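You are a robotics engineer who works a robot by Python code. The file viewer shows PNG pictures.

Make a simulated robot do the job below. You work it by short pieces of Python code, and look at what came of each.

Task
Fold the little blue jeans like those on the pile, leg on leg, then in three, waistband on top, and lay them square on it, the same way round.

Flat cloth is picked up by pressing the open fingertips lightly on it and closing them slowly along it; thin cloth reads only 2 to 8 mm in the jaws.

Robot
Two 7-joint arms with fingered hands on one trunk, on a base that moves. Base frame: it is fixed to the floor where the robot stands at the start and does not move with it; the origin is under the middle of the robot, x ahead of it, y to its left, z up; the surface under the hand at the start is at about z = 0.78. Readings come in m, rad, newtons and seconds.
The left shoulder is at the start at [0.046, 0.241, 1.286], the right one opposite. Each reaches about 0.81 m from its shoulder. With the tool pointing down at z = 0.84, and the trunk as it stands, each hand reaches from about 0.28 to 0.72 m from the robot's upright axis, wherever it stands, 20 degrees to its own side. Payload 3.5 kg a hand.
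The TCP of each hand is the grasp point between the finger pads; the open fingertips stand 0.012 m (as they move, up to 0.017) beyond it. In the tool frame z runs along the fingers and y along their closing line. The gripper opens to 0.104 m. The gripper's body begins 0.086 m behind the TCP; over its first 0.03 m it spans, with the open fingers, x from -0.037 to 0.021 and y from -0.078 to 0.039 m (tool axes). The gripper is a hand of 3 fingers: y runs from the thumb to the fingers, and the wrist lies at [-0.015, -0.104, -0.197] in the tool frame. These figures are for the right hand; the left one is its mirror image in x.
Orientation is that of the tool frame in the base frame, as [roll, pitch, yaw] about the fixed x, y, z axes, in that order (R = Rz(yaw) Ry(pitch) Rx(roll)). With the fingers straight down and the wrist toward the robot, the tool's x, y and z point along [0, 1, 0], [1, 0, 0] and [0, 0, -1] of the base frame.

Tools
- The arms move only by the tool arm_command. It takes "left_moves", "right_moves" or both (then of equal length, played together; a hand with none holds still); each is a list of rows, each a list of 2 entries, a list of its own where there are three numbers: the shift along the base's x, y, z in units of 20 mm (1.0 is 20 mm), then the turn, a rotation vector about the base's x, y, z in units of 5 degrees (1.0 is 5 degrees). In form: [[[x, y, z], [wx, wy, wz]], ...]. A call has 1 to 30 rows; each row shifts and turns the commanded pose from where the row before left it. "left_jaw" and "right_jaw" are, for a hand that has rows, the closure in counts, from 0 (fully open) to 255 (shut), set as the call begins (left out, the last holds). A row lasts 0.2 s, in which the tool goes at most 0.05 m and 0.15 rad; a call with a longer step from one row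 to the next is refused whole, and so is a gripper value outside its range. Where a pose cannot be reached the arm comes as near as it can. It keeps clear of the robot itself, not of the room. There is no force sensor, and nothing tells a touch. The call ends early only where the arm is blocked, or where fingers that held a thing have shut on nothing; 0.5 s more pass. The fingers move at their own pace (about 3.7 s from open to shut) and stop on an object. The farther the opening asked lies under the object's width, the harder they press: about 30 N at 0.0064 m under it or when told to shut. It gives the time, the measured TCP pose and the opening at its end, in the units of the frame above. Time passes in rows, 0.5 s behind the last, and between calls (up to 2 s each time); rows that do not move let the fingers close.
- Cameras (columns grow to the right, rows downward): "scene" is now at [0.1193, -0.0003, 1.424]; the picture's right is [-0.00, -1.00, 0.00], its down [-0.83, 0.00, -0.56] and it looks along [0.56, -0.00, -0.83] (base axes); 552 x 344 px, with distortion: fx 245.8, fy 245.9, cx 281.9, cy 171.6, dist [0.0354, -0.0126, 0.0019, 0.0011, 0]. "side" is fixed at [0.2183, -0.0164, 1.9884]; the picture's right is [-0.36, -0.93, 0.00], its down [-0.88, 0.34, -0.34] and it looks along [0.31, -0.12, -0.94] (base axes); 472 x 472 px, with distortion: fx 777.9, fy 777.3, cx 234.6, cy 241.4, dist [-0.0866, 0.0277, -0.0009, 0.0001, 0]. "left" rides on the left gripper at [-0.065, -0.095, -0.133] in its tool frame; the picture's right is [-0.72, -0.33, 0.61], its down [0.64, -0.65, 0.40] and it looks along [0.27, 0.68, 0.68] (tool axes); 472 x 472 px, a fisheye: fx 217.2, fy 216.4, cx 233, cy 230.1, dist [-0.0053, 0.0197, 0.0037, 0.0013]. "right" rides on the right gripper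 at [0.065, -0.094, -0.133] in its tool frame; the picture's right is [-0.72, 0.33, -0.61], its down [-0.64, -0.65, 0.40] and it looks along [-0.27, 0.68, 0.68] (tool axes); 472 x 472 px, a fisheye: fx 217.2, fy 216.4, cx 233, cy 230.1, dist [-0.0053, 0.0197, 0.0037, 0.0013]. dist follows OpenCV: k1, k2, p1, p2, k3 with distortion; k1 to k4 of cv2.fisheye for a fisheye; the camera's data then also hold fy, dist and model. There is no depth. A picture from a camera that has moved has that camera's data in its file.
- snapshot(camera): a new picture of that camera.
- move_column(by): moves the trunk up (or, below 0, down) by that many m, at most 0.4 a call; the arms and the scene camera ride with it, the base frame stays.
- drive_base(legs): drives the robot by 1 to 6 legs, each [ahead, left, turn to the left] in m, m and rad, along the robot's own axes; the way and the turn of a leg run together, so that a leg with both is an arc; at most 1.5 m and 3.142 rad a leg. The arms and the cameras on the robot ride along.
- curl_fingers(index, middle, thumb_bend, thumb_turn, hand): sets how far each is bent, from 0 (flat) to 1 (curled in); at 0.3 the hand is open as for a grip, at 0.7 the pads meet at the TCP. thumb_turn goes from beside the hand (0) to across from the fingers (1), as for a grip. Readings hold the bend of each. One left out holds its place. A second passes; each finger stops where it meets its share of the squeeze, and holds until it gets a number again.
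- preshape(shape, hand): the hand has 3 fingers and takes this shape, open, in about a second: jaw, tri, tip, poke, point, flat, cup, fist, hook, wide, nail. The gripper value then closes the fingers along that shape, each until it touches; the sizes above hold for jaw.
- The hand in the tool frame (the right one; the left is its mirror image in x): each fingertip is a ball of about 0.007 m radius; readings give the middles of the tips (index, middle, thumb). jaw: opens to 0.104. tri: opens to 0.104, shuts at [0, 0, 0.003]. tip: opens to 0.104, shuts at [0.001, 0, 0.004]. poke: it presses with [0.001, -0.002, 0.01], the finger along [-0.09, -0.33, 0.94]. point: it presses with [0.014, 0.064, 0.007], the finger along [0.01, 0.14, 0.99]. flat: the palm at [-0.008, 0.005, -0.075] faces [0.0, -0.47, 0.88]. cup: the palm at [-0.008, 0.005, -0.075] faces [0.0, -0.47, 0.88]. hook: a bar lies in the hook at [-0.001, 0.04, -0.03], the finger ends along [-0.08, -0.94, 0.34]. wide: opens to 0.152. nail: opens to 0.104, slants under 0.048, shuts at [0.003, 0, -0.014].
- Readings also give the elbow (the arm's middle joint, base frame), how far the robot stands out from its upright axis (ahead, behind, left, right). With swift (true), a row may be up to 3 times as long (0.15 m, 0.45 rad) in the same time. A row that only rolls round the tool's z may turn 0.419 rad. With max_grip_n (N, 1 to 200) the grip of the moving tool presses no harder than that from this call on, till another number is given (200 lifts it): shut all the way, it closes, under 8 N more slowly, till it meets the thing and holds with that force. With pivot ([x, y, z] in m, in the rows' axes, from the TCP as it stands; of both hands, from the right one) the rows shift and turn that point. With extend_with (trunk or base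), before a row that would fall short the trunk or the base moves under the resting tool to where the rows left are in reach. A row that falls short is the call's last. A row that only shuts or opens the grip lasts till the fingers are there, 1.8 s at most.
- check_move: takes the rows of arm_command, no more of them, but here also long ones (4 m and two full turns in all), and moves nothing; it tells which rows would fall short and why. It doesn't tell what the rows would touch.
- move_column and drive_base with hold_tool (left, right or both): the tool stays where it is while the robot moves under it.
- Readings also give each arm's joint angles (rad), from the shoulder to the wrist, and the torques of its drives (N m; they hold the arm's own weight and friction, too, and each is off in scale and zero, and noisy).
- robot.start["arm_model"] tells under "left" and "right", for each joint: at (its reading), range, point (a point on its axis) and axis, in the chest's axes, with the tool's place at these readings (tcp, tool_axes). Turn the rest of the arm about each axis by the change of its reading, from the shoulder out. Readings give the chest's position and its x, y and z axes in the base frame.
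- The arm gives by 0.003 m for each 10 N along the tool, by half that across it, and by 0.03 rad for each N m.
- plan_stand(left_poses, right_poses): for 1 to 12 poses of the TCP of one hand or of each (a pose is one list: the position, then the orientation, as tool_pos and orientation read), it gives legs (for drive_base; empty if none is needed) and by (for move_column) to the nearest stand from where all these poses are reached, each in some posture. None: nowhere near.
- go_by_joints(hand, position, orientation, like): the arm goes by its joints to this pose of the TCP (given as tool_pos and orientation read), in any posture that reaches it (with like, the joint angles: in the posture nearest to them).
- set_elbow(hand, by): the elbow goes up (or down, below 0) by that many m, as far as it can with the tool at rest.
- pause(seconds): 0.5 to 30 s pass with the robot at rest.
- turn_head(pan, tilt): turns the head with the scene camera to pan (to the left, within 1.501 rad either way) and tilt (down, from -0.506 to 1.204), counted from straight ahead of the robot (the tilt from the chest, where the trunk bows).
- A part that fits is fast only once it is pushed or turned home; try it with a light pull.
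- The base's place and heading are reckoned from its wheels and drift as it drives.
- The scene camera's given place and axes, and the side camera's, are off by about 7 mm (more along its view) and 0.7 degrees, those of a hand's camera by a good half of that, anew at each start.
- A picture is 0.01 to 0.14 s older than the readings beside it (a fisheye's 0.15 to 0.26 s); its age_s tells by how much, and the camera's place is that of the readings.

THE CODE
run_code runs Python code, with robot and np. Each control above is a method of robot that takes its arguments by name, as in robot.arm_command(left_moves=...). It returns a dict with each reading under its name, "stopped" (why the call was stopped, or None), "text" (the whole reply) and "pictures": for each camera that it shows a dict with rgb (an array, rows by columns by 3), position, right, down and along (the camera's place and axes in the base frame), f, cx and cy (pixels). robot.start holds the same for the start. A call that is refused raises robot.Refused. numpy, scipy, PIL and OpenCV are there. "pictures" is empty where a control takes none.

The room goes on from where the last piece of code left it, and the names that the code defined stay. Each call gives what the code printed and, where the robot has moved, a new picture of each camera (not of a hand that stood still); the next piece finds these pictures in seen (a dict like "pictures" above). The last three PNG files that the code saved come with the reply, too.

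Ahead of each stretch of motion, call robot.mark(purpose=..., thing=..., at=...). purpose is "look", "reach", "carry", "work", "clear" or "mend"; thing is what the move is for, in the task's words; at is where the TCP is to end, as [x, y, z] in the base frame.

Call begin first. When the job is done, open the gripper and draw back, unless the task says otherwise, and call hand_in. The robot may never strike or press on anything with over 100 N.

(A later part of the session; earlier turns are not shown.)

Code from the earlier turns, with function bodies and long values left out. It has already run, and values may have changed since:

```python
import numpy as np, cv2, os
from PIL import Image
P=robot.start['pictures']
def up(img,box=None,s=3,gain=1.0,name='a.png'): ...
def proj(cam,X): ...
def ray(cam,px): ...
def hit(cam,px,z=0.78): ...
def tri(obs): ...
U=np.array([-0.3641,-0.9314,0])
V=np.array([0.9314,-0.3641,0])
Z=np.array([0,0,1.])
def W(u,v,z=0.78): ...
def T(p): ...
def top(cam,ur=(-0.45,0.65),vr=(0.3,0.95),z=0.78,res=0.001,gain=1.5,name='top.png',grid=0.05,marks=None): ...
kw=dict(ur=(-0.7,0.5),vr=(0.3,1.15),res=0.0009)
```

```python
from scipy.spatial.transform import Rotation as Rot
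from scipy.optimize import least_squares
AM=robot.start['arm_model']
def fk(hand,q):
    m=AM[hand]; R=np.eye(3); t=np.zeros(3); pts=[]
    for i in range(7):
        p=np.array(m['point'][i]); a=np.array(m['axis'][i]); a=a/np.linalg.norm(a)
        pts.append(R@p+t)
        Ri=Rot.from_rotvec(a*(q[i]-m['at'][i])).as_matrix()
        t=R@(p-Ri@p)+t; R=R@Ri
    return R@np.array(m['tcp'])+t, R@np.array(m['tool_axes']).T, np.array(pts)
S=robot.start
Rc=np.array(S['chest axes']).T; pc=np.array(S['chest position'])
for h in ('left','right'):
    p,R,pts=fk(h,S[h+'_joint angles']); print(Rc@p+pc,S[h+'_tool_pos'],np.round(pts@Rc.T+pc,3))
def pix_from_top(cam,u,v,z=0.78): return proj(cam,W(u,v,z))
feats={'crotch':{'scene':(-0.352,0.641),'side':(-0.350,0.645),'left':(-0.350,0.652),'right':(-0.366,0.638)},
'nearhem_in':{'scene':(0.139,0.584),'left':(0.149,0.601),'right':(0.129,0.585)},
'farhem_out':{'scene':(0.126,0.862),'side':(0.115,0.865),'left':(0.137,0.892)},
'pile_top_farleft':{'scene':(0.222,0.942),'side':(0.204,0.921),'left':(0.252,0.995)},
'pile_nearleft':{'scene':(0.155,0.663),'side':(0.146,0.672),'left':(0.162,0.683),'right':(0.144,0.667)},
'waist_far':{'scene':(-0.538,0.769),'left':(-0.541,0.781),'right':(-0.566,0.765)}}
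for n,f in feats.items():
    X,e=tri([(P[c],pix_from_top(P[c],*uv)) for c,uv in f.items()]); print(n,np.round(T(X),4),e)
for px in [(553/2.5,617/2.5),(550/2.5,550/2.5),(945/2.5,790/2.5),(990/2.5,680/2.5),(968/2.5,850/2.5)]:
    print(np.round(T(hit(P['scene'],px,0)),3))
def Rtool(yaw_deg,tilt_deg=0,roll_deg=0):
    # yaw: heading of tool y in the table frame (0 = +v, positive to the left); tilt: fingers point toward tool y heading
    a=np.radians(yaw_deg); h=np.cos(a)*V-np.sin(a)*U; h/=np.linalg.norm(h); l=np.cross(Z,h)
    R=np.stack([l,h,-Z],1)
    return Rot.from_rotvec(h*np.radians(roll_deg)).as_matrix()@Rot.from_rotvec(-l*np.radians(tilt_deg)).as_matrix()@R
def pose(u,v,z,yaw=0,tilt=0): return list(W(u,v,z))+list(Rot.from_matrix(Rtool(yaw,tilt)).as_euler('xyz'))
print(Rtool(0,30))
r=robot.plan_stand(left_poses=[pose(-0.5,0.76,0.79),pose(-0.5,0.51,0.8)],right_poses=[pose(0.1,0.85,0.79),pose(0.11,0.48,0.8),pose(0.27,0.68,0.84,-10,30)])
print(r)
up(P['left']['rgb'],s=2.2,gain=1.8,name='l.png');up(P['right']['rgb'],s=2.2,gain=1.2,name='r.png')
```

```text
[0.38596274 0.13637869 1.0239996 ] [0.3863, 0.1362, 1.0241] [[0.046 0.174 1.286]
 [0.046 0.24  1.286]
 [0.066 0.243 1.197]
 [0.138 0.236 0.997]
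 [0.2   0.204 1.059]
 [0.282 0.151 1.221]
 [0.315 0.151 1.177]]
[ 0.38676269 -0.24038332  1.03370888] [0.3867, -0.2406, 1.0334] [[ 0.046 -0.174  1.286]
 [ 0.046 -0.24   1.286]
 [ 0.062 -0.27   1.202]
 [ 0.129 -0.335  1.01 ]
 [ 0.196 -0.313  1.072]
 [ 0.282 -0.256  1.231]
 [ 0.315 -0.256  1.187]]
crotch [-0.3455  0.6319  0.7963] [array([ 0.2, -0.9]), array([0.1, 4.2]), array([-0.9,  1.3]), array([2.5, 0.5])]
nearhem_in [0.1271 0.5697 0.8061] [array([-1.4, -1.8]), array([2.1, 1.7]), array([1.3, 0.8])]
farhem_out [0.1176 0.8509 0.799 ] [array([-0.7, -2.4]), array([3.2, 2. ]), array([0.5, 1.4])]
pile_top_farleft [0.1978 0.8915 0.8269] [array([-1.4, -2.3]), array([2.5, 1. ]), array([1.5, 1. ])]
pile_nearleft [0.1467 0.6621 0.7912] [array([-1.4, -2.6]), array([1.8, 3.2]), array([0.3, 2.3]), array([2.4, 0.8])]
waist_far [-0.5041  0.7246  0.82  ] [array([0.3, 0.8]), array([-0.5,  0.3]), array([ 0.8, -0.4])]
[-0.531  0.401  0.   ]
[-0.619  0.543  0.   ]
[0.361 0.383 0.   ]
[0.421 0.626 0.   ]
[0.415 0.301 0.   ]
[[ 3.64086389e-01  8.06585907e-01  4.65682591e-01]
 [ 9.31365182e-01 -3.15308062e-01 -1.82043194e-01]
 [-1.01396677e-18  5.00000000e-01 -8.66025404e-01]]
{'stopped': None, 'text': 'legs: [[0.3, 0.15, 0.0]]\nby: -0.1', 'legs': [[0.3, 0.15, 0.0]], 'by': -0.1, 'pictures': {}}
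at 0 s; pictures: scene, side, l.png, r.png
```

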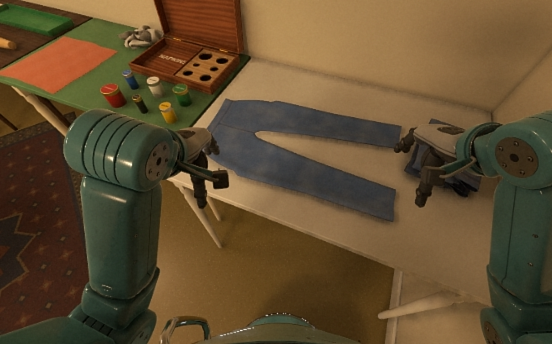

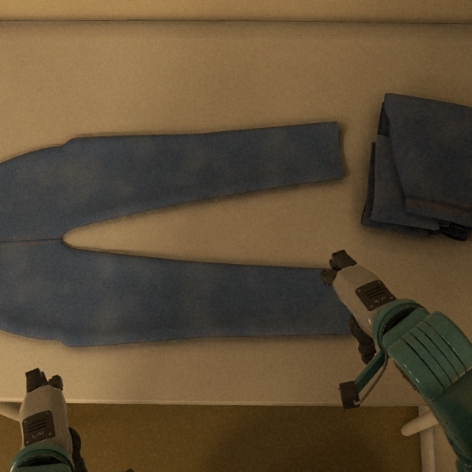

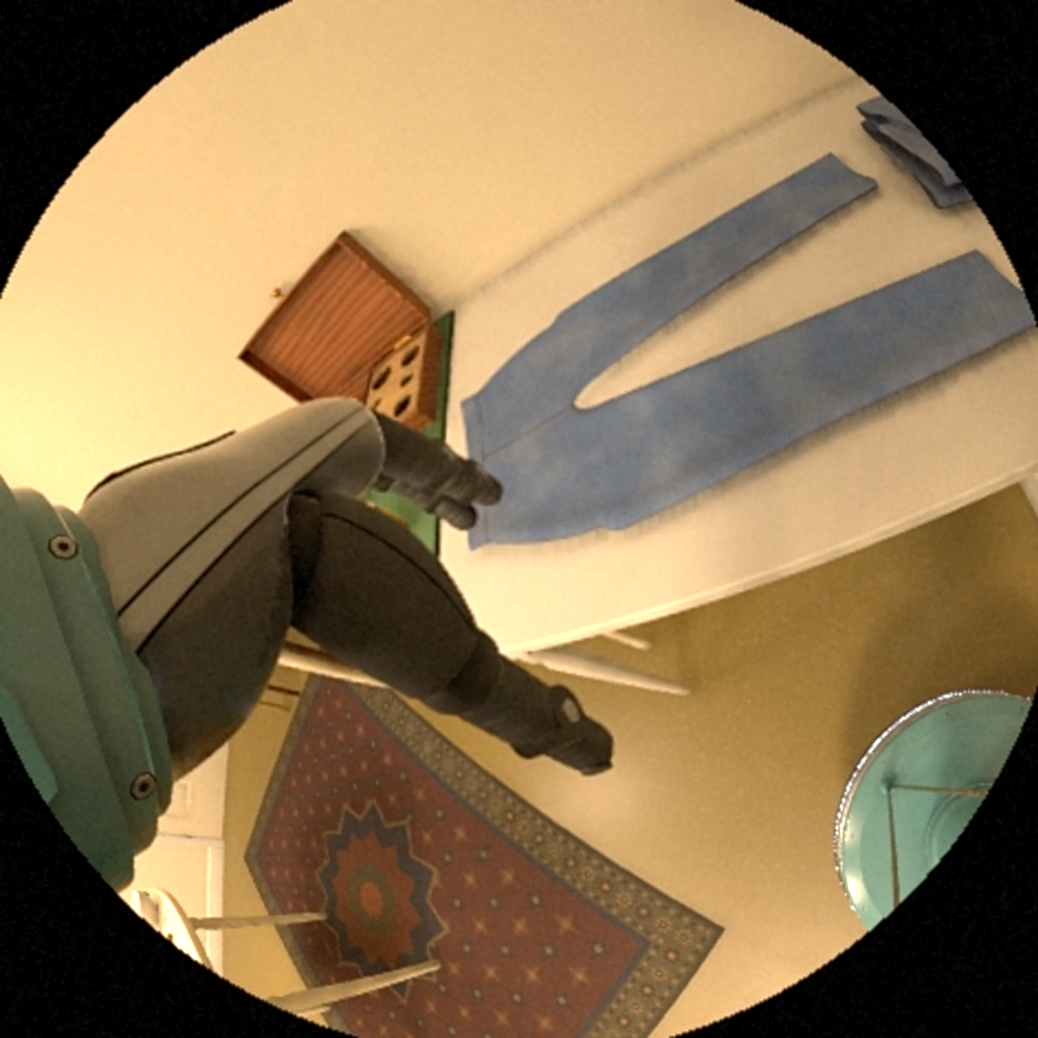

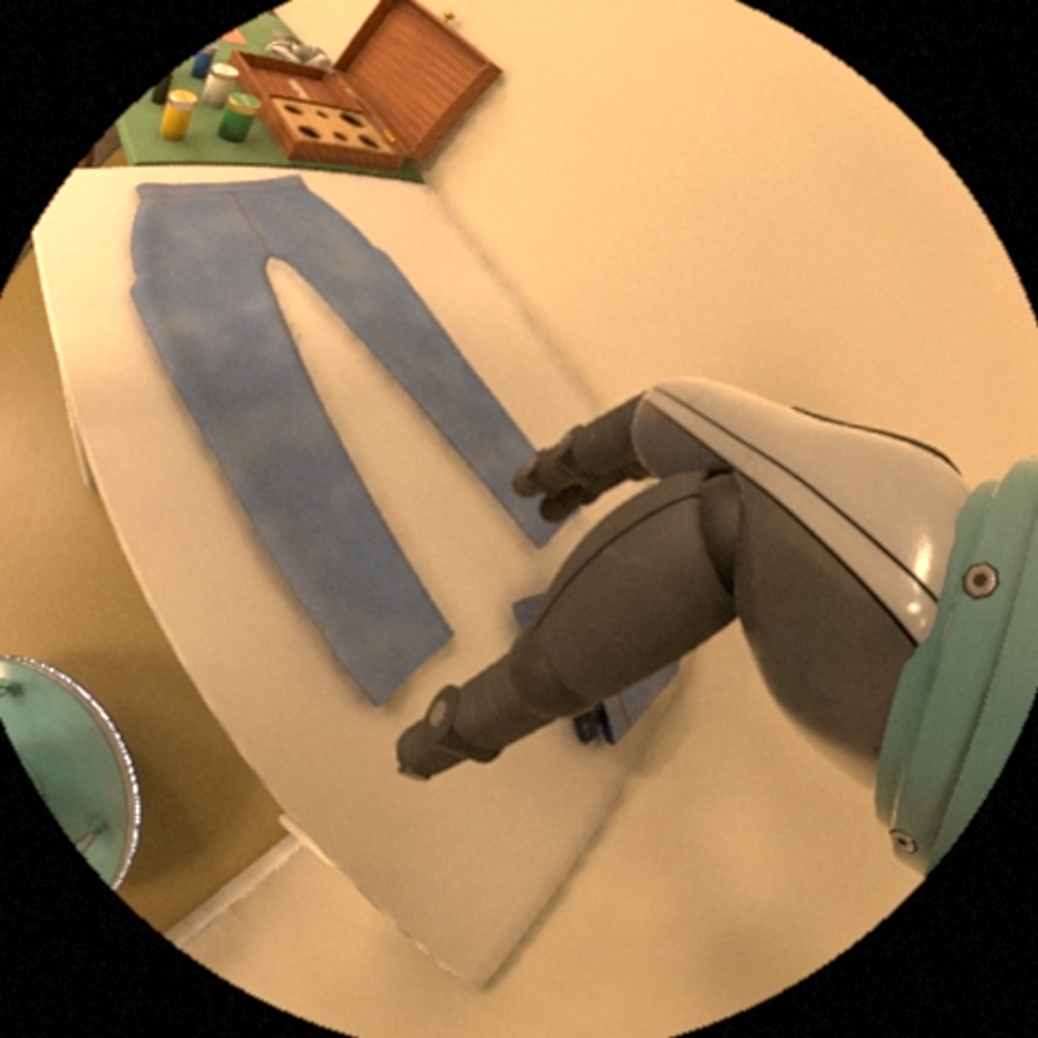

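```python
def ik(hand,pos,R,chestp,chestR,q0=None,w=0.01):
    m=AM[hand]; lo=np.array(m['range'])[:,0]+0.01; hi=np.array(m['range'])[:,1]-0.01
    if q0 is None: q0=np.array([0.7,0.4,0,1.6,0,-1.3,0.3])
    q0=np.clip(q0,lo+1e-3,hi-1e-3)
    pl=chestR.T@(pos-chestp); Rl=chestR.T@R
    def f(q):
        p,Rr,_=fk(hand,q)
        return np.concatenate([(p-pl)*10,Rot.from_matrix(Rr@Rl.T).as_rotvec(),w*(q-q0)])
    s=least_squares(f,q0,bounds=(lo,hi))
    p,Rr,pts=fk(hand,s.x)
    return s.x,np.linalg.norm(p-pl),np.linalg.norm(Rot.from_matrix(Rr@Rl.T).as_rotvec()),pts@chestR.T+chestp
def stand(u,v,yaw,dz):
    hd=np.arctan2(V[1],V[0])+np.radians(yaw); Rz=Rot.from_euler('z',hd).as_matrix()
    return W(u,v,0)+Rz@pc+dz*Z, Rz@Rc
tests=[('left',-0.49,0.745,0.795,0,0),('left',-0.49,0.745,0.795,0,15),('left',-0.49,0.51,0.81,0,30),('right',0.09,0.83,0.795,0,0),('right',0.09,0.83,0.795,0,15),('right',0.1,0.48,0.81,0,30),
('right',0.12,0.53,0.795,90,0),('right',-0.28,0.53,0.81,90,-20),('left',-0.51,0.57,0.795,-90,0),('left',-0.09,0.57,0.81,-90,-20),('right',-0.09,0.55,0.795,90,30),('right',0.29,0.85,1.06,-10,10),('right',0.27,0.68,0.85,-10,35)]
for st in [(-0.15,0.15,0,0),(-0.15,0.15,0,-0.1)]:
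    cp,cR=stand(*st); print(st)
    for h,u,v,z,yaw,tl in tests:
        q,e,er,pts=ik(h,W(u,v,z),Rtool(yaw,tl),cp,cR)
        print(h,u,v,z,yaw,tl,np.round(q,2),round(e,3),round(er,3),'elb',np.round(T(pts[3]),2),'wr',np.round(T(pts[5]),2))
```

```text
(-0.15, 0.15, 0, 0)
left -0.49 0.745 0.795 0 0 [ 0.61  0.27 -0.08  0.92  0.36 -0.82 -0.14] 0.0 0.0 elb [-0.47  0.37  1.05] wr [-0.51  0.64  0.99]
left -0.49 0.745 0.795 0 15 [ 0.44  0.37 -0.21  1.08  0.42 -0.5   0.01] 0.0 0.0 elb [-0.49  0.32  1.03] wr [-0.51  0.59  0.96]
left -0.49 0.51 0.81 0 30 [-0.52  0.38  0.08  1.85  0.05 -0.1   0.34] 0.0 0.0 elb [-0.5   0.06  1.04] wr [-0.51  0.32  0.93]
right 0.09 0.83 0.795 0 0 [ 1.01  0.02 -0.06  0.2   0.05 -0.38  0.02] 0.011 0.107 elb [0.1  0.46 1.13] wr [0.1  0.7  0.99]
right 0.09 0.83 0.795 0 15 [ 0.93  0.04 -0.16  0.25  0.18 -0.19 -0.01] 0.0 0.002 elb [0.1  0.44 1.11] wr [0.1  0.68 0.96]
right 0.1 0.48 0.81 0 30 [-0.6   0.1   0.01  1.96 -0.13 -0.13  0.23] 0.0 0.0 elb [0.12 0.03 1.03] wr [0.12 0.29 0.93]
right 0.12 0.53 0.795 90 0 [ 0.23  0.41 -0.04  1.43  1.05 -1.59 -1.58] 0.0 0.0 elb [0.21 0.27 1.02] wr [0.22 0.55 0.99]
right -0.28 0.53 0.81 90 -20 [ 0.64 -0.39 -0.8   0.88  0.36 -1.32 -0.75] 0.0 0.0 elb [-0.04  0.36  1.07] wr [-0.25  0.55  1.03]
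left -0.51 0.57 0.795 -90 0 [ 0.47  0.43  0.12  1.    0.96 -1.69 -1.88] 0.0 0.0 elb [-0.52  0.33  1.04] wr [-0.61  0.59  0.99]
left -0.09 0.57 0.81 -90 -20 [ 0.63 -0.26 -0.66  0.99  0.38 -1.4  -0.9 ] 0.0 0.0 elb [-0.29  0.37  1.05] wr [-0.12  0.59  1.03]
right -0.09 0.55 0.795 90 30 [ 0.33 -0.04  0.1   1.1   1.1  -1.55 -1.8 ] 0.0 0.0 elb [0.08 0.3  1.  ] wr [0.1  0.57 0.91]
right 0.29 0.85 1.06 -10 10 [ 1.11  0.38  0.01  0.84  0.27 -1.1  -0.11] 0.0 0.0 elb [0.2  0.45 1.17] wr [0.28 0.71 1.24]
right 0.27 0.68 0.85 -10 35 [ 0.02  0.41  0.07  1.48  0.08 -0.22  0.35] 0.0 0.0 elb [0.21 0.21 1.01] wr [0.25 0.48 0.95]
(-0.15, 0.15, 0, -0.1)
left -0.49 0.745 0.795 0 0 [ 0.6   0.33 -0.06  1.29  0.35 -1.17 -0.04] 0.0 0.0 elb [-0.49  0.36  0.95] wr [-0.51  0.64  0.99]
left -0.49 0.745 0.795 0 15 [ 0.41  0.39 -0.08  1.45  0.37 -0.86  0.04] 0.0 0.0 elb [-0.5   0.31  0.93] wr [-0.51  0.59  0.96]
left -0.49 0.51 0.81 0 30 [-0.63  0.44  0.21  2.23  0.2  -0.4   0.29] 0.0 0.0 elb [-0.52  0.04  0.96] wr [-0.51  0.32  0.93]
right 0.09 0.83 0.795 0 0 [ 0.96  0.07 -0.12  0.71  0.12 -0.94  0.03] 0.0 0.0 elb [0.11 0.45 1.02] wr [0.11 0.73 0.99]
right 0.09 0.83 0.795 0 15 [ 0.72  0.13 -0.19  1.03  0.11 -0.75  0.14] 0.0 0.0 elb [0.13 0.4  0.96] wr [0.11 0.68 0.96]
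right 0.1 0.48 0.81 0 30 [-0.68  0.2   0.    2.36 -0.15 -0.45  0.32] 0.0 0.0 elb [0.15 0.01 0.95] wr [0.12 0.29 0.93]
right 0.12 0.53 0.795 90 0 [ 0.26  0.49 -0.    1.73  1.16 -1.78 -1.32] 0.0 0.0 elb [0.23 0.27 0.93] wr [0.22 0.55 0.99]
right -0.28 0.53 0.81 90 -20 [ 0.69 -0.37 -0.79  1.2   0.4  -1.64 -0.63] 0.0 0.0 elb [-0.04  0.37  0.97] wr [-0.25  0.55  1.03]
left -0.51 0.57 0.795 -90 0 [ 0.45  0.51  0.13  1.35  1.1  -1.89 -1.6 ] 0.0 0.0 elb [-0.54  0.32  0.95] wr [-0.61  0.59  0.99]
left -0.09 0.57 0.81 -90 -20 [ 0.72 -0.21 -0.71  1.29  0.5  -1.69 -0.73] 0.0 0.0 elb [-0.31  0.39  0.97] wr [-0.12  0.59  1.03]
right -0.09 0.55 0.795 90 30 [ 0.28  0.04 -0.02  1.53  1.22 -1.62 -1.41] 0.0 0.0 elb [0.1  0.29 0.9 ] wr [0.1  0.57 0.91]
right 0.29 0.85 1.06 -10 10 [ 1.31  0.38  0.    0.84  0.23 -1.28 -0.11] 0.0 0.0 elb [0.2  0.47 1.12] wr [0.28 0.71 1.24]
right 0.27 0.68 0.85 -10 35 [-0.    0.47  0.15  1.82  0.21 -0.55  0.28] 0.0 0.0 elb [0.23 0.2  0.92] wr [0.25 0.48 0.95]
at 0 s; pictures: none, as the robot has not moved
```

```python
tgt=W(-0.15,0.15,0)[:2]; x,y,h0=S['robot x, y, heading']; th=np.radians(-20.5)-h0
d=np.array([[np.cos(h0),np.sin(h0)],[-np.sin(h0),np.cos(h0)]])@(tgt-np.array([x,y]))
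Vm=np.array([[np.sin(th)/th,-(1-np.cos(th))/th],[(1-np.cos(th))/th,np.sin(th)/th]])
al=np.linalg.solve(Vm,d); print(tgt,al,th)
robot.mark(purpose='reach',thing='little blue jeans',at=[float(v) for v in W(0.09,0.54,0.98)])
r=robot.drive_base(legs=[[float(al[0]),float(al[1]),float(th)]]); print(r['stopped'])
r=robot.move_column(by=-0.06); print(r['text'])
```

```text
[0.194325 0.085095] [0.17501557 0.11765343] -0.35579249665883755
None
time: 3.4
left_tool_pos: [0.6011, 0.0779, 0.9651]
left_orientation: [-3.14, 0.0, 1.215]
left_grip_width: 0.1038
left_shape: jaw
left_bend: [0.3, 0.3, 0.3, 0.97]
left_fingertips: [[-0.0069, 0.0578, 0.0032], [0.0108, 0.0593, 0.0039], [0.0002, -0.0588, 0.0025]]
left_joint angles: [0.262, -0.079, -0.37, 2.464, -0.26, -2.009, 0.183]
left_joint torques: [5.46, -1.67, -0.06, 3.43, 0.0, 0.75, 0.08]
left_elbow: [0.387, 0.233, 0.933]
right_tool_pos: [0.4726, -0.2765, 0.9686]
right_orientation: [-3.128, 0.002, 1.217]
right_grip_width: 0.1038
right_shape: jaw
right_bend: [0.3, 0.3, 0.3, 0.97]
right_fingertips: [[0.0058, 0.0589, 0.0023], [-0.011, 0.0594, 0.0047], [0.0006, -0.0593, 0.0018]]
right_joint angles: [0.274, 0.374, -0.094, 2.512, 0.311, -1.97, 0.384]
right_joint torques: [6.44, 2.25, 1.66, 3.06, -0.18, 0.55, 0.01]
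right_elbow: [0.197, -0.289, 0.952]
trunk travel left (down, up): [-0.321, 0.433]
robot x, y, heading: [0.1941, 0.0832, -0.357]
stands out: [0.46, 0.24, 0.3, 0.41]
chest position: [0.2292, 0.0708, 1.2277]
chest axes: [[0.9318, -0.3459, -0.1102], [0.348, 0.9375, 0.0], [0.1033, -0.0383, 0.9939]]
head pan, tilt: [-0.003, 0.972]
at 3 s; pictures: scene, right, left, side
```

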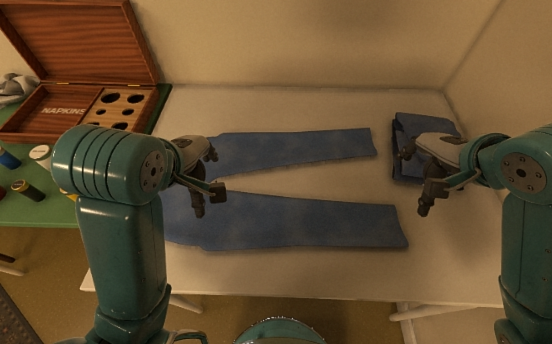

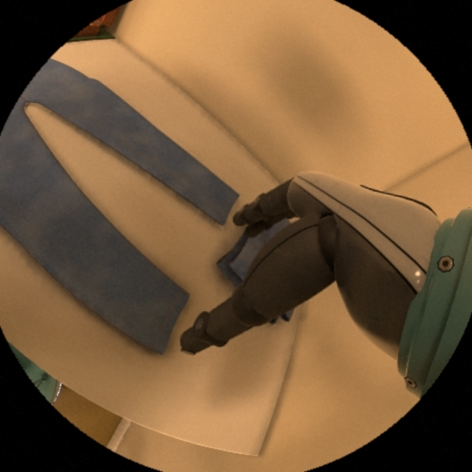

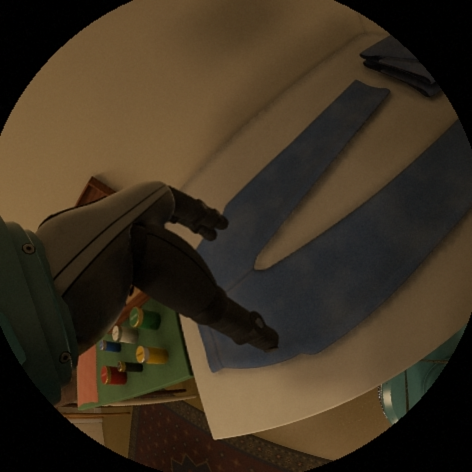

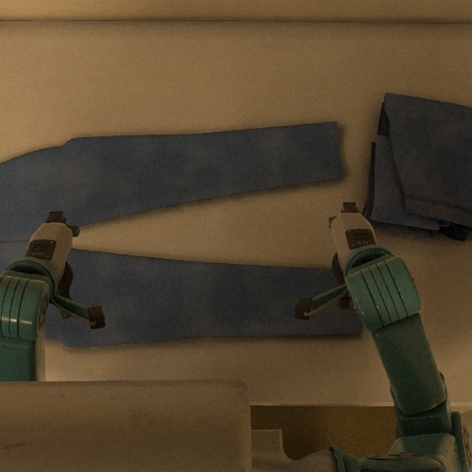

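```python
P1=dict(seen); last=r
kw=dict(ur=(-0.65,0.45),vr=(0.35,1.0),res=0.0008,z=0.79)
top(P1['scene'],name='t1.png',gain=1.8,**kw);top(P1['left'],name='t2.png',gain=2.2,**kw);top(P1['right'],name='t3.png',gain=1.3,**kw)
```

```text
at 3 s; pictures: t1.png, t2.png, t3.png
```

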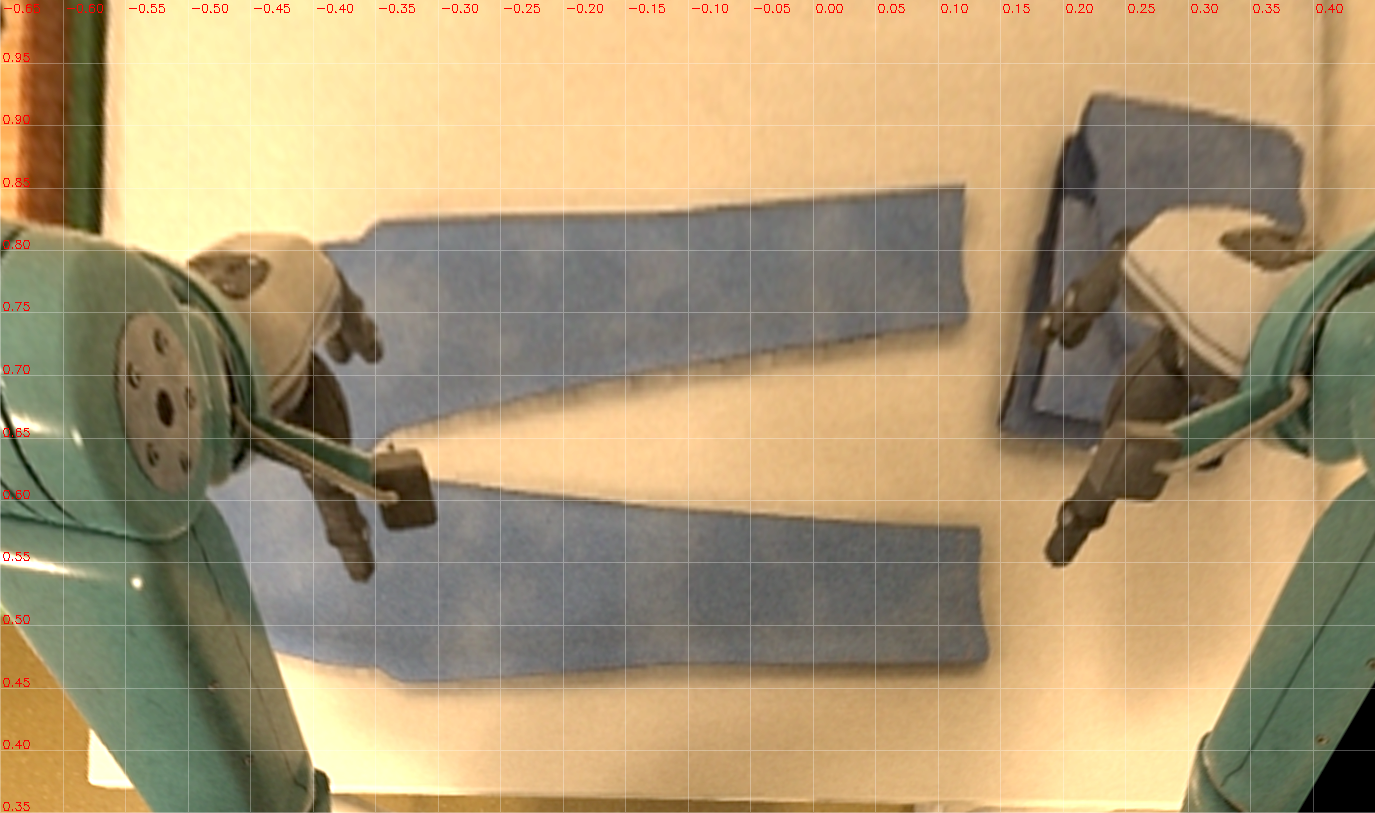

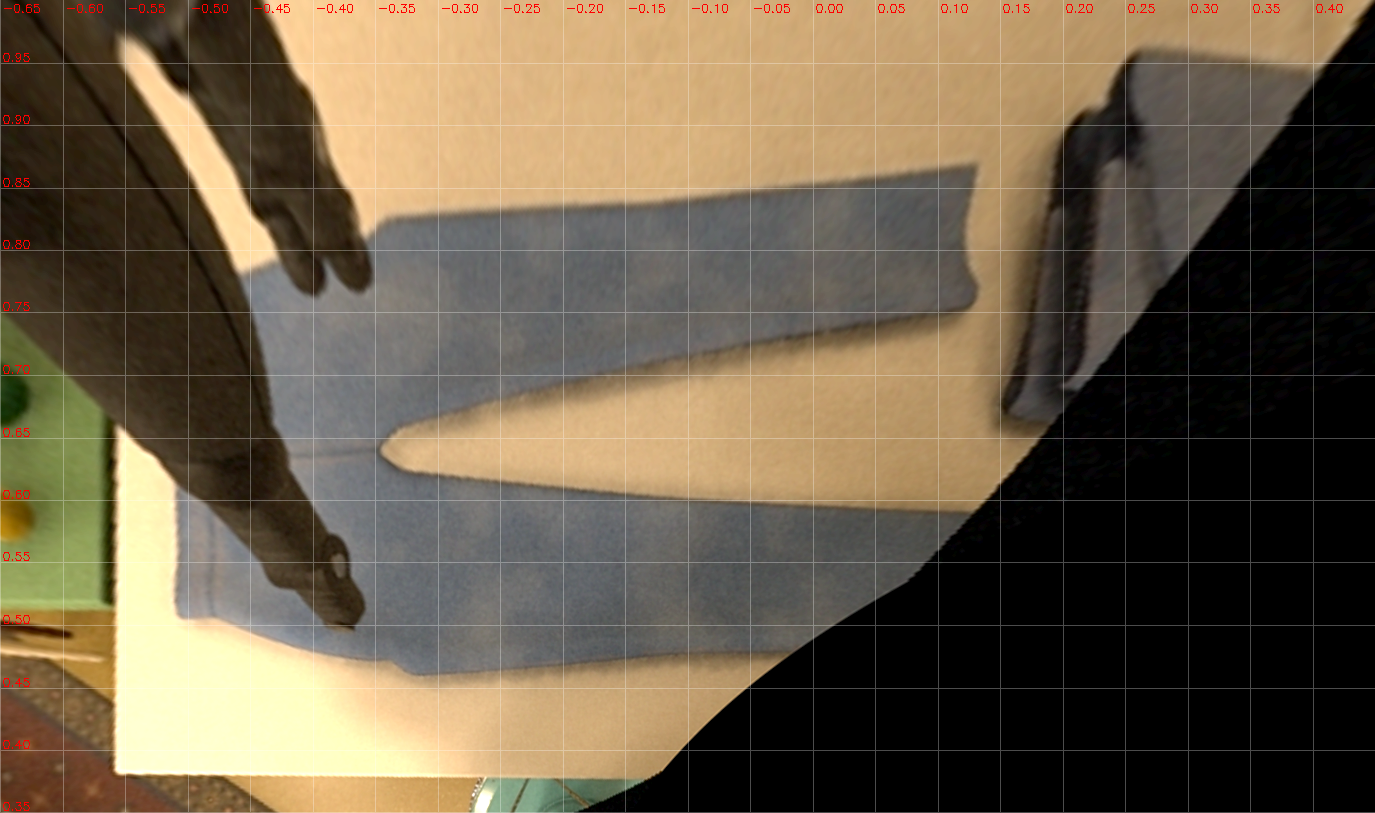

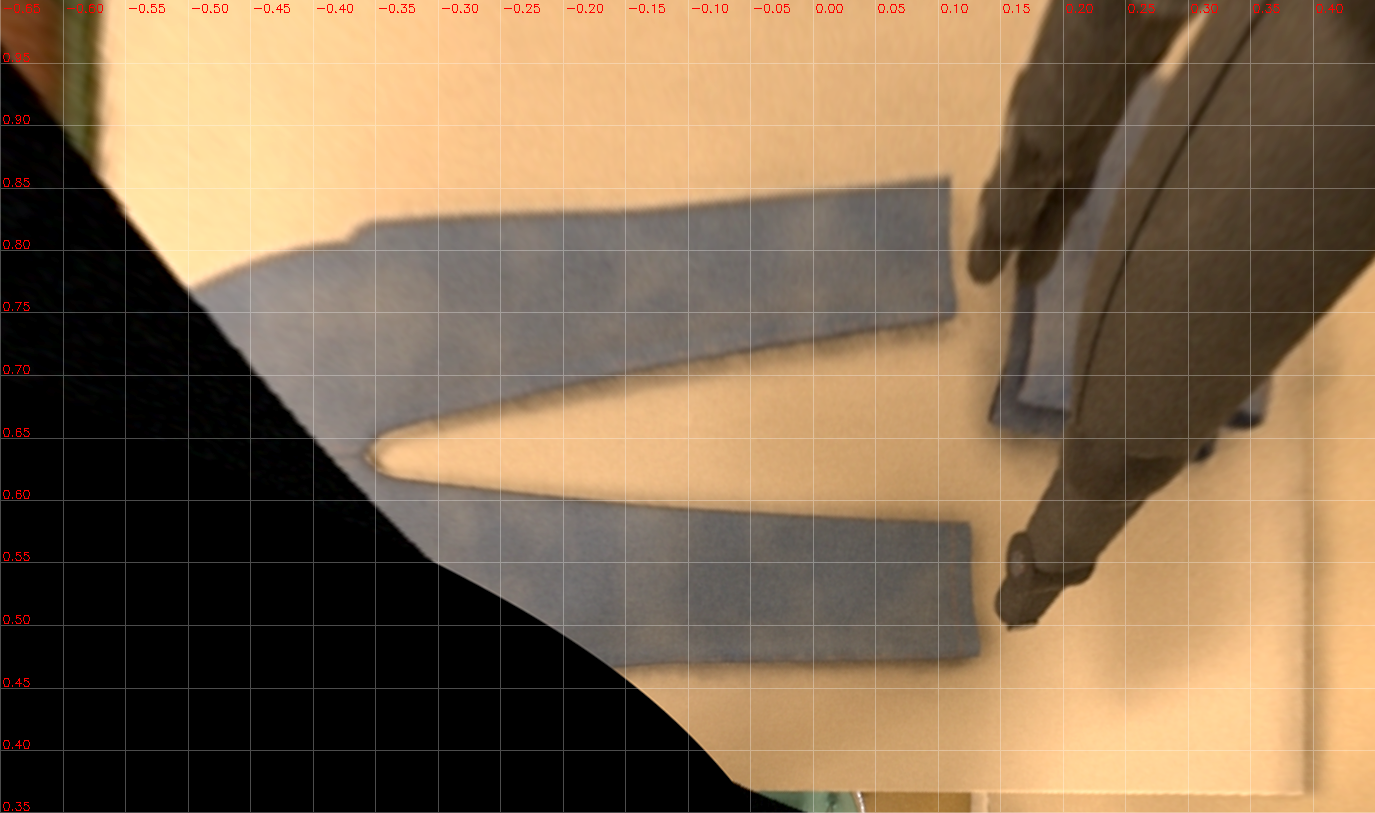

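```python
from scipy.spatial.transform import Slerp
from scipy.interpolate import CubicSpline, PchipInterpolator
def meas(r,h): return np.array(r[h+'_tool_pos']),Rot.from_euler('xyz',r[h+'_orientation']).as_matrix()
cmd={h:meas(last,h) for h in ('left','right')}
def rows_of(h,poses):
    p,R=cmd[h]; out=[]
    for p2,R2 in poses:
        out.append([[float(x) for x in (p2-p)/0.02],[float(x) for x in np.degrees(Rot.from_matrix(R2@R.T).as_rotvec())/5]]); p,R=p2,R2
    return out
def path(h,way,n,ease=True,ts=None):
    ps=[cmd[h][0]]+[w[0] for w in way]; Rs=[cmd[h][1]]+[w[1] for w in way]
    if ts is None:
        d=[np.linalg.norm(ps[i+1]-ps[i])+0.3*np.linalg.norm(Rot.from_matrix(Rs[i+1]@Rs[i].T).as_rotvec())+1e-6 for i in range(len(way))]
        ts=np.concatenate([[0],np.cumsum(d)]); ts/=ts[-1]
    s=np.arange(1,n+1)/n
    if ease: s=0.4*s+0.6*(s*s*(3-2*s))
    s=np.clip(s,0,1)
    f=PchipInterpolator(ts,np.array(ps)); sl=Slerp(ts,Rot.from_matrix(np.array(Rs)))
    return [(f(x),sl(x).as_matrix()) for x in s]
def show(r,hs=('left','right')):
    print('t',r.get('time'),'stopped',r['stopped'])
    for h in hs:
        p,R=meas(r,h)
        print(h,'uvz',np.round(T(p),4),'err',np.round(T(p-cmd[h][0]),4),'rot',np.round(T(Rot.from_matrix(R@cmd[h][1].T).as_rotvec()),3),'w',r[h+'_grip_width'],'elbow',np.round(T(r[h+'_elbow']),2))
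        print('   tips',[list(np.round(T(p+R@np.array(t)),4)) for t in r[h+'_fingertips']],'tipz',[t[2] for t in r[h+'_fingertips']])
        print('   tq',r[h+'_joint torques'],'q',r[h+'_joint angles'],'bend',r[h+'_bend'])
def play(L=None,R=None,check=False,**kw):
    global last
    a={}
    if L is not None: a['left_moves']=rows_of('left',L)
    if R is not None: a['right_moves']=rows_of('right',R)
    if check:
        print(robot.check_move(**a)['text']); return
    r=robot.arm_command(**a,**kw); last=r
    if L is not None: cmd['left']=L[-1]
    if R is not None: cmd['right']=R[-1]
    show(r,[h for h,x in (('left',L),('right',R)) if x is not None]); return r
np.set_printoptions(suppress=True,legacy='1.25')
def fl(p): return [float(x) for x in p]
gl=W(-0.468,0.762,0.84); gr=W(0.078,0.839,0.84)
L=path('left',[(gl+np.array([0,0,0.035])-0.03*V+0.02*U,Rtool(5)),(gl,Rtool(5))],12)
R=path('right',[(gr+np.array([0,0,0.035])-0.04*V,Rtool(3)),(gr,Rtool(3))],12)
L2=L+[(gl-0.05*Z,Rtool(5))];R2=R+[(gr-0.05*Z,Rtool(3))]
play(L2,R2,check=True)
```

```text
every row is in reach
left fingertips at the last pose, as now bent (base frame): [[0.935, 0.136, 0.786], [0.94, 0.152, 0.785], [0.824, 0.175, 0.787]]
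right fingertips at the last pose, as now bent (base frame): [[0.81, -0.391, 0.786], [0.806, -0.407, 0.785], [0.697, -0.36, 0.788]]
at 3 s; pictures: scene, side
```

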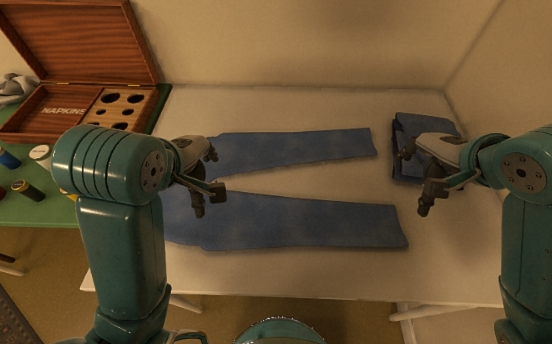

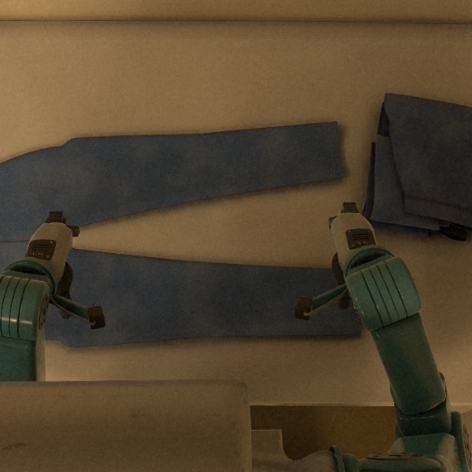

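```python
robot.mark(purpose='reach',thing='far leg of the little blue jeans',at=fl(gr-0.045*Z))
r=play(L,R,left_jaw=135,right_jaw=135)
print(r['left_fingertips'],r['right_fingertips'],r['chest position'],r['pictures'].keys())
```

```text
t 6.3 stopped None
left uvz [-0.4679  0.7632  0.8387] err [ 0.0002  0.0011 -0.0013] rot [-0.004 -0.     0.001] w 0.0487 elbow [-0.48  0.38  1.  ]
   tips [[-0.4647, 0.7952, 0.8347], [-0.4816, 0.7942, 0.8339], [-0.4656, 0.7312, 0.8358]] tipz [0.0039, 0.0047, 0.003]
   tq [11.26, 3.42, 2.45, 5.5, -0.07, 0.53, 0.06] q [0.677, 0.307, -0.173, 1.285, 0.267, -1.175, 0.154] bend [0.51, 0.51, 0.5, 1.0]
right uvz [0.0773 0.8392 0.8394] err [-0.0007  0.0001 -0.0006] rot [-0.006 -0.002  0.002] w 0.0487 elbow [0.13 0.46 1.05]
   tips [[0.0703, 0.87, 0.8355], [0.087, 0.8718, 0.8356], [0.0787, 0.8068, 0.8366]] tipz [0.0037, 0.0036, 0.003]
   tq [16.0, 1.24, 1.56, 5.51, -0.01, 0.43, 0.09] q [0.981, 0.166, -0.347, 0.794, 0.305, -0.976, 0.103] bend [0.51, 0.51, 0.52, 1.0]
[[-0.006, 0.0316, 0.0039], [0.011, 0.0321, 0.0047], [0.0005, -0.032, 0.003]] [[0.0053, 0.0312, 0.0037], [-0.0115, 0.0321, 0.0036], [0.0004, -0.0324, 0.003]] [0.2297, 0.0704, 1.227] dict_keys([])
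at 6 s; pictures: scene, right, left, side
```

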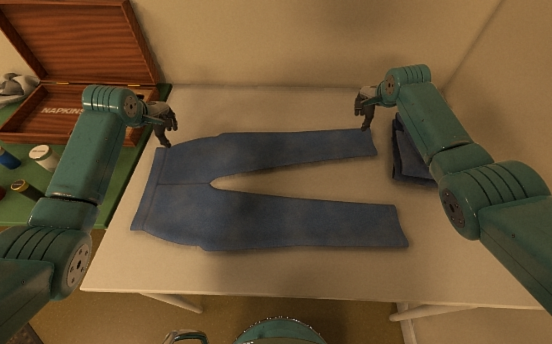

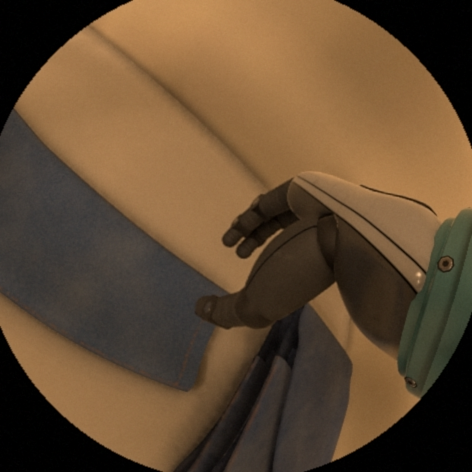

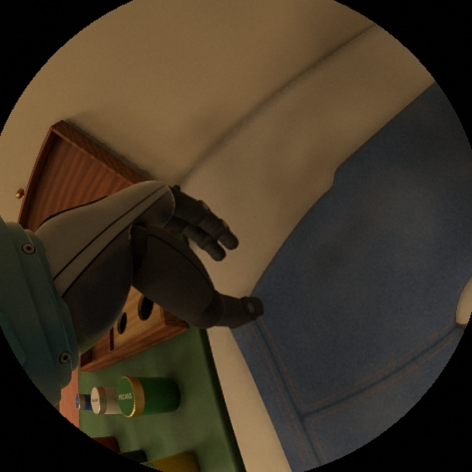

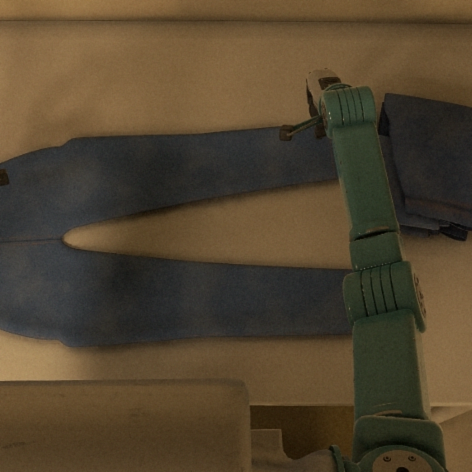

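```python
P2=dict(seen)
def tips(r,h):
    p,R=meas(r,h); return [p+R@np.array(t) for t in r[h+'_fingertips']]
def overlay(cam,pts,box=None,s=3,gain=1.8,name='o.png',rad=0.007):
    img=cam['rgb']; x0,y0=(0,0) if box is None else box[:2]
    if box is not None: img=img[box[1]:box[3],box[0]:box[2]]
    im=cv2.resize(img,None,fx=s,fy=s,interpolation=cv2.INTER_CUBIC).astype(float)
    im=np.ascontiguousarray((255*(np.clip(im*gain/255,0,1))**0.8).astype(np.uint8))
    for X in pts:
        p=proj(cam,X); rr=rad/np.linalg.norm(X-cam['position'])*cam['f']*s
        cv2.circle(im,(int((p[0]-x0+0.5)*s),int((p[1]-y0+0.5)*s)),int(max(rr,2)),(255,0,0),1)
    if name: Image.fromarray(im).save(name)
    return im
a=overlay(P2['left'],tips(last,'left'),box=(150,140,380,440),s=3.2,gain=2.4,name=None)
b=overlay(P2['right'],tips(last,'right'),box=(120,140,350,440),s=3.2,gain=1.6,name=None)
Image.fromarray(np.hstack([a,b])).save('o.png')
a=top(P2['left'],ur=(-0.6,-0.25),vr=(0.55,0.92),z=0.79,res=0.0005,gain=2.4,name=None,marks=[T(t) for t in tips(last,'left')])
b=top(P2['right'],ur=(-0.05,0.3),vr=(0.55,0.92),z=0.79,res=0.0005,gain=1.6,name=None,marks=[T(t) for t in tips(last,'right')])
Image.fromarray(np.hstack([a,b])).save('t1.png')
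top(P2['scene'],name='t2.png',gain=1.8,**kw);
```

```text
at 6 s; pictures: o.png, t1.png, t2.png
```

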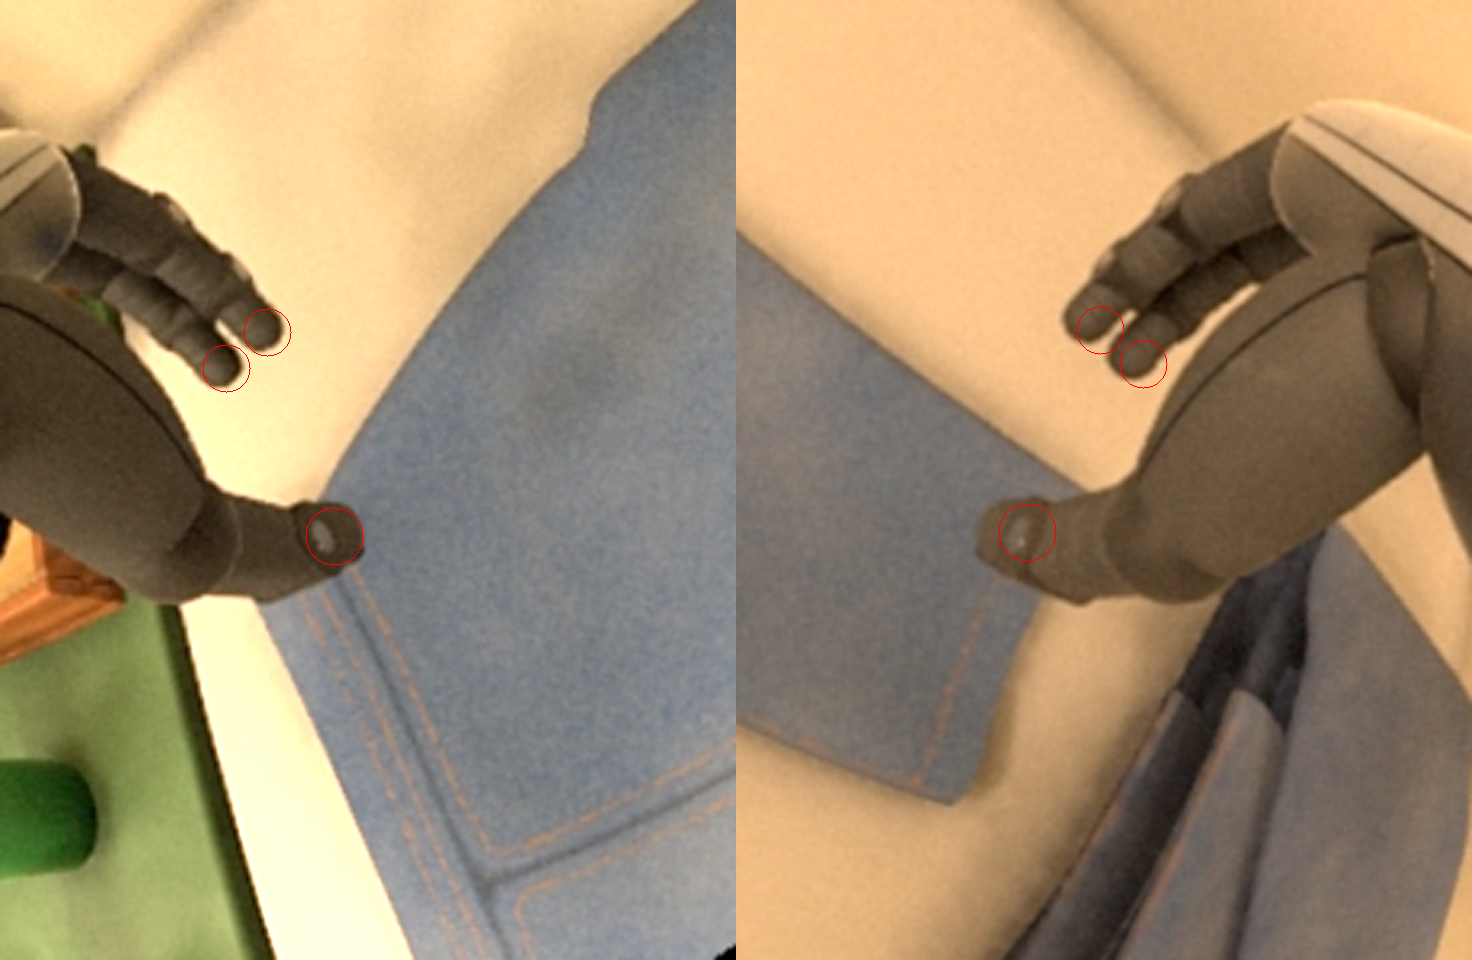

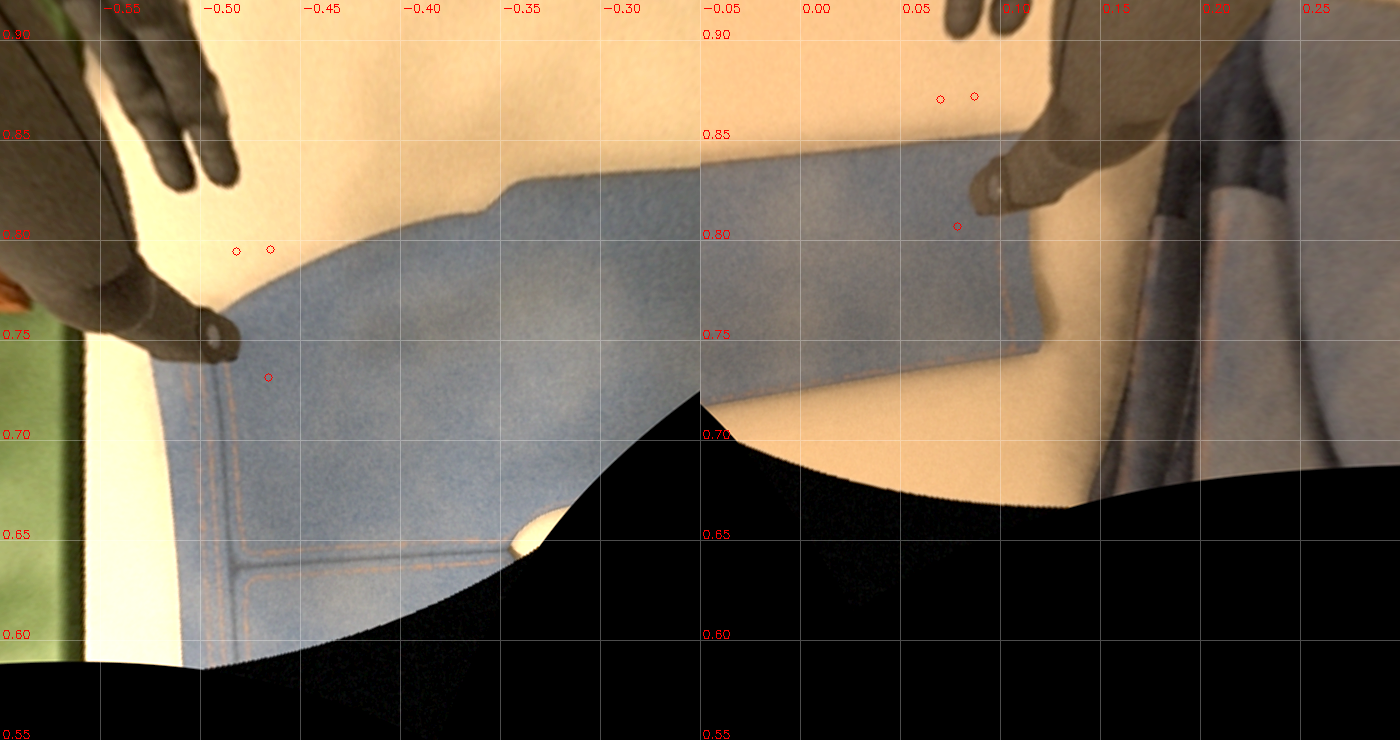

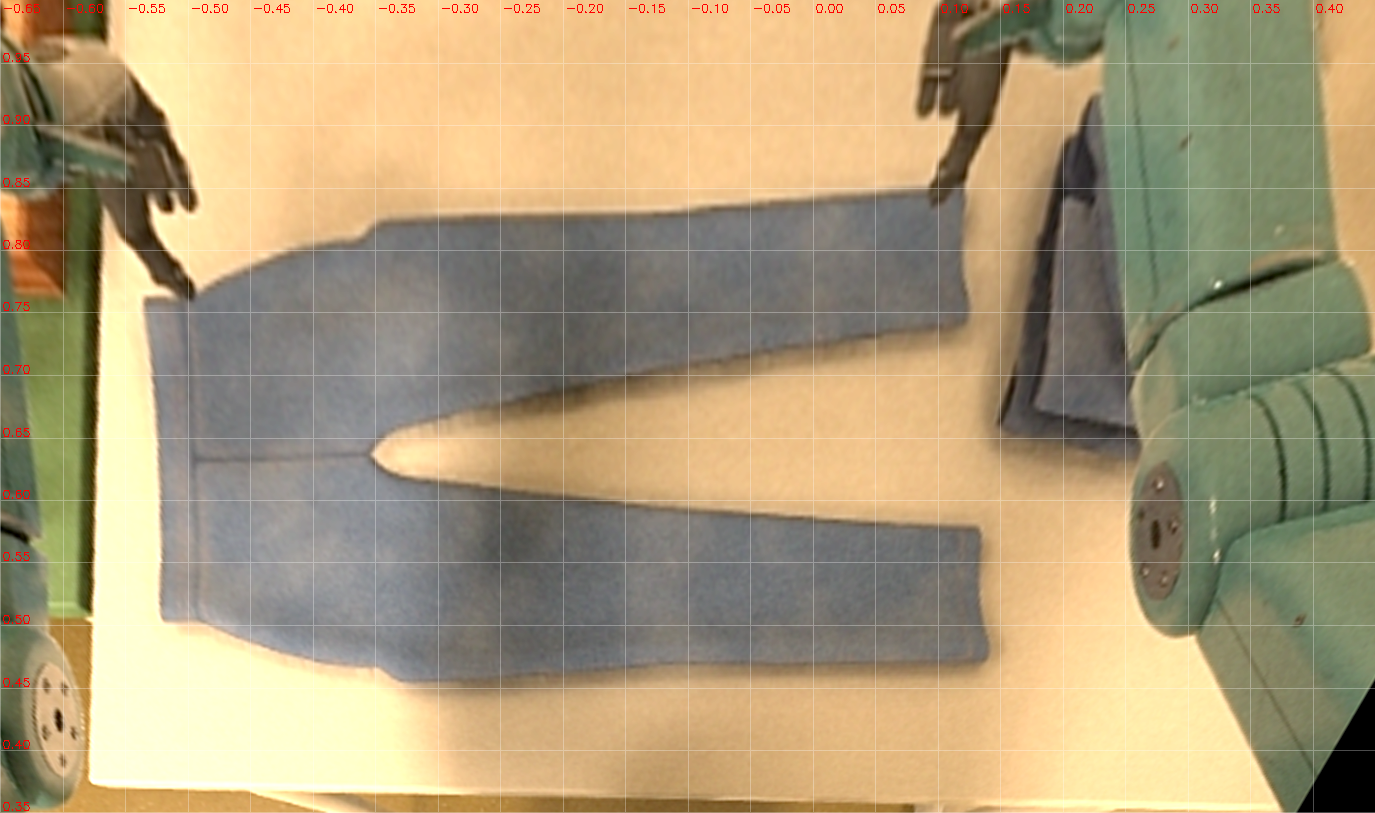

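```python
gl=W(-0.468,0.760,0.792); gr=W(0.078,0.838,0.792)
L=path('left',[(gl,Rtool(10))],7); R=path('right',[(gr,Rtool(3))],7)
r=play(L,R)
```

```text
t 8.2 stopped None
left uvz [-0.4682  0.761   0.7926] err [-0.0002  0.0009  0.0006] rot [ 0.002 -0.002  0.001] w 0.0487 elbow [-0.47  0.38  0.99]
   tips [[-0.4678, 0.7932, 0.7888], [-0.4846, 0.7907, 0.7879], [-0.4631, 0.7294, 0.7895]] tipz [0.0039, 0.0047, 0.003]
   tq [9.68, 2.32, 1.43, 4.18, -0.19, 0.1, 0.03] q [0.644, 0.262, -0.173, 1.175, 0.169, -1.045, 0.244] bend [0.51, 0.51, 0.5, 1.0]
right uvz [0.078  0.8389 0.7935] err [0.     0.0009 0.0015] rot [-0.005 -0.002  0.002] w 0.049 elbow [0.11 0.47 1.06]
   tips [[0.071, 0.8698, 0.7896], [0.0878, 0.8716, 0.7897], [0.08, 0.8055, 0.7911]] tipz [0.0037, 0.0036, 0.0026]
   tq [15.03, 0.07, 0.81, 3.84, 0.04, 0.26, -0.01] q [1.019, 0.119, -0.347, 0.539, 0.318, -0.775, 0.047] bend [0.51, 0.51, 0.51, 1.0]
at 8 s; pictures: scene, right, left, side
```

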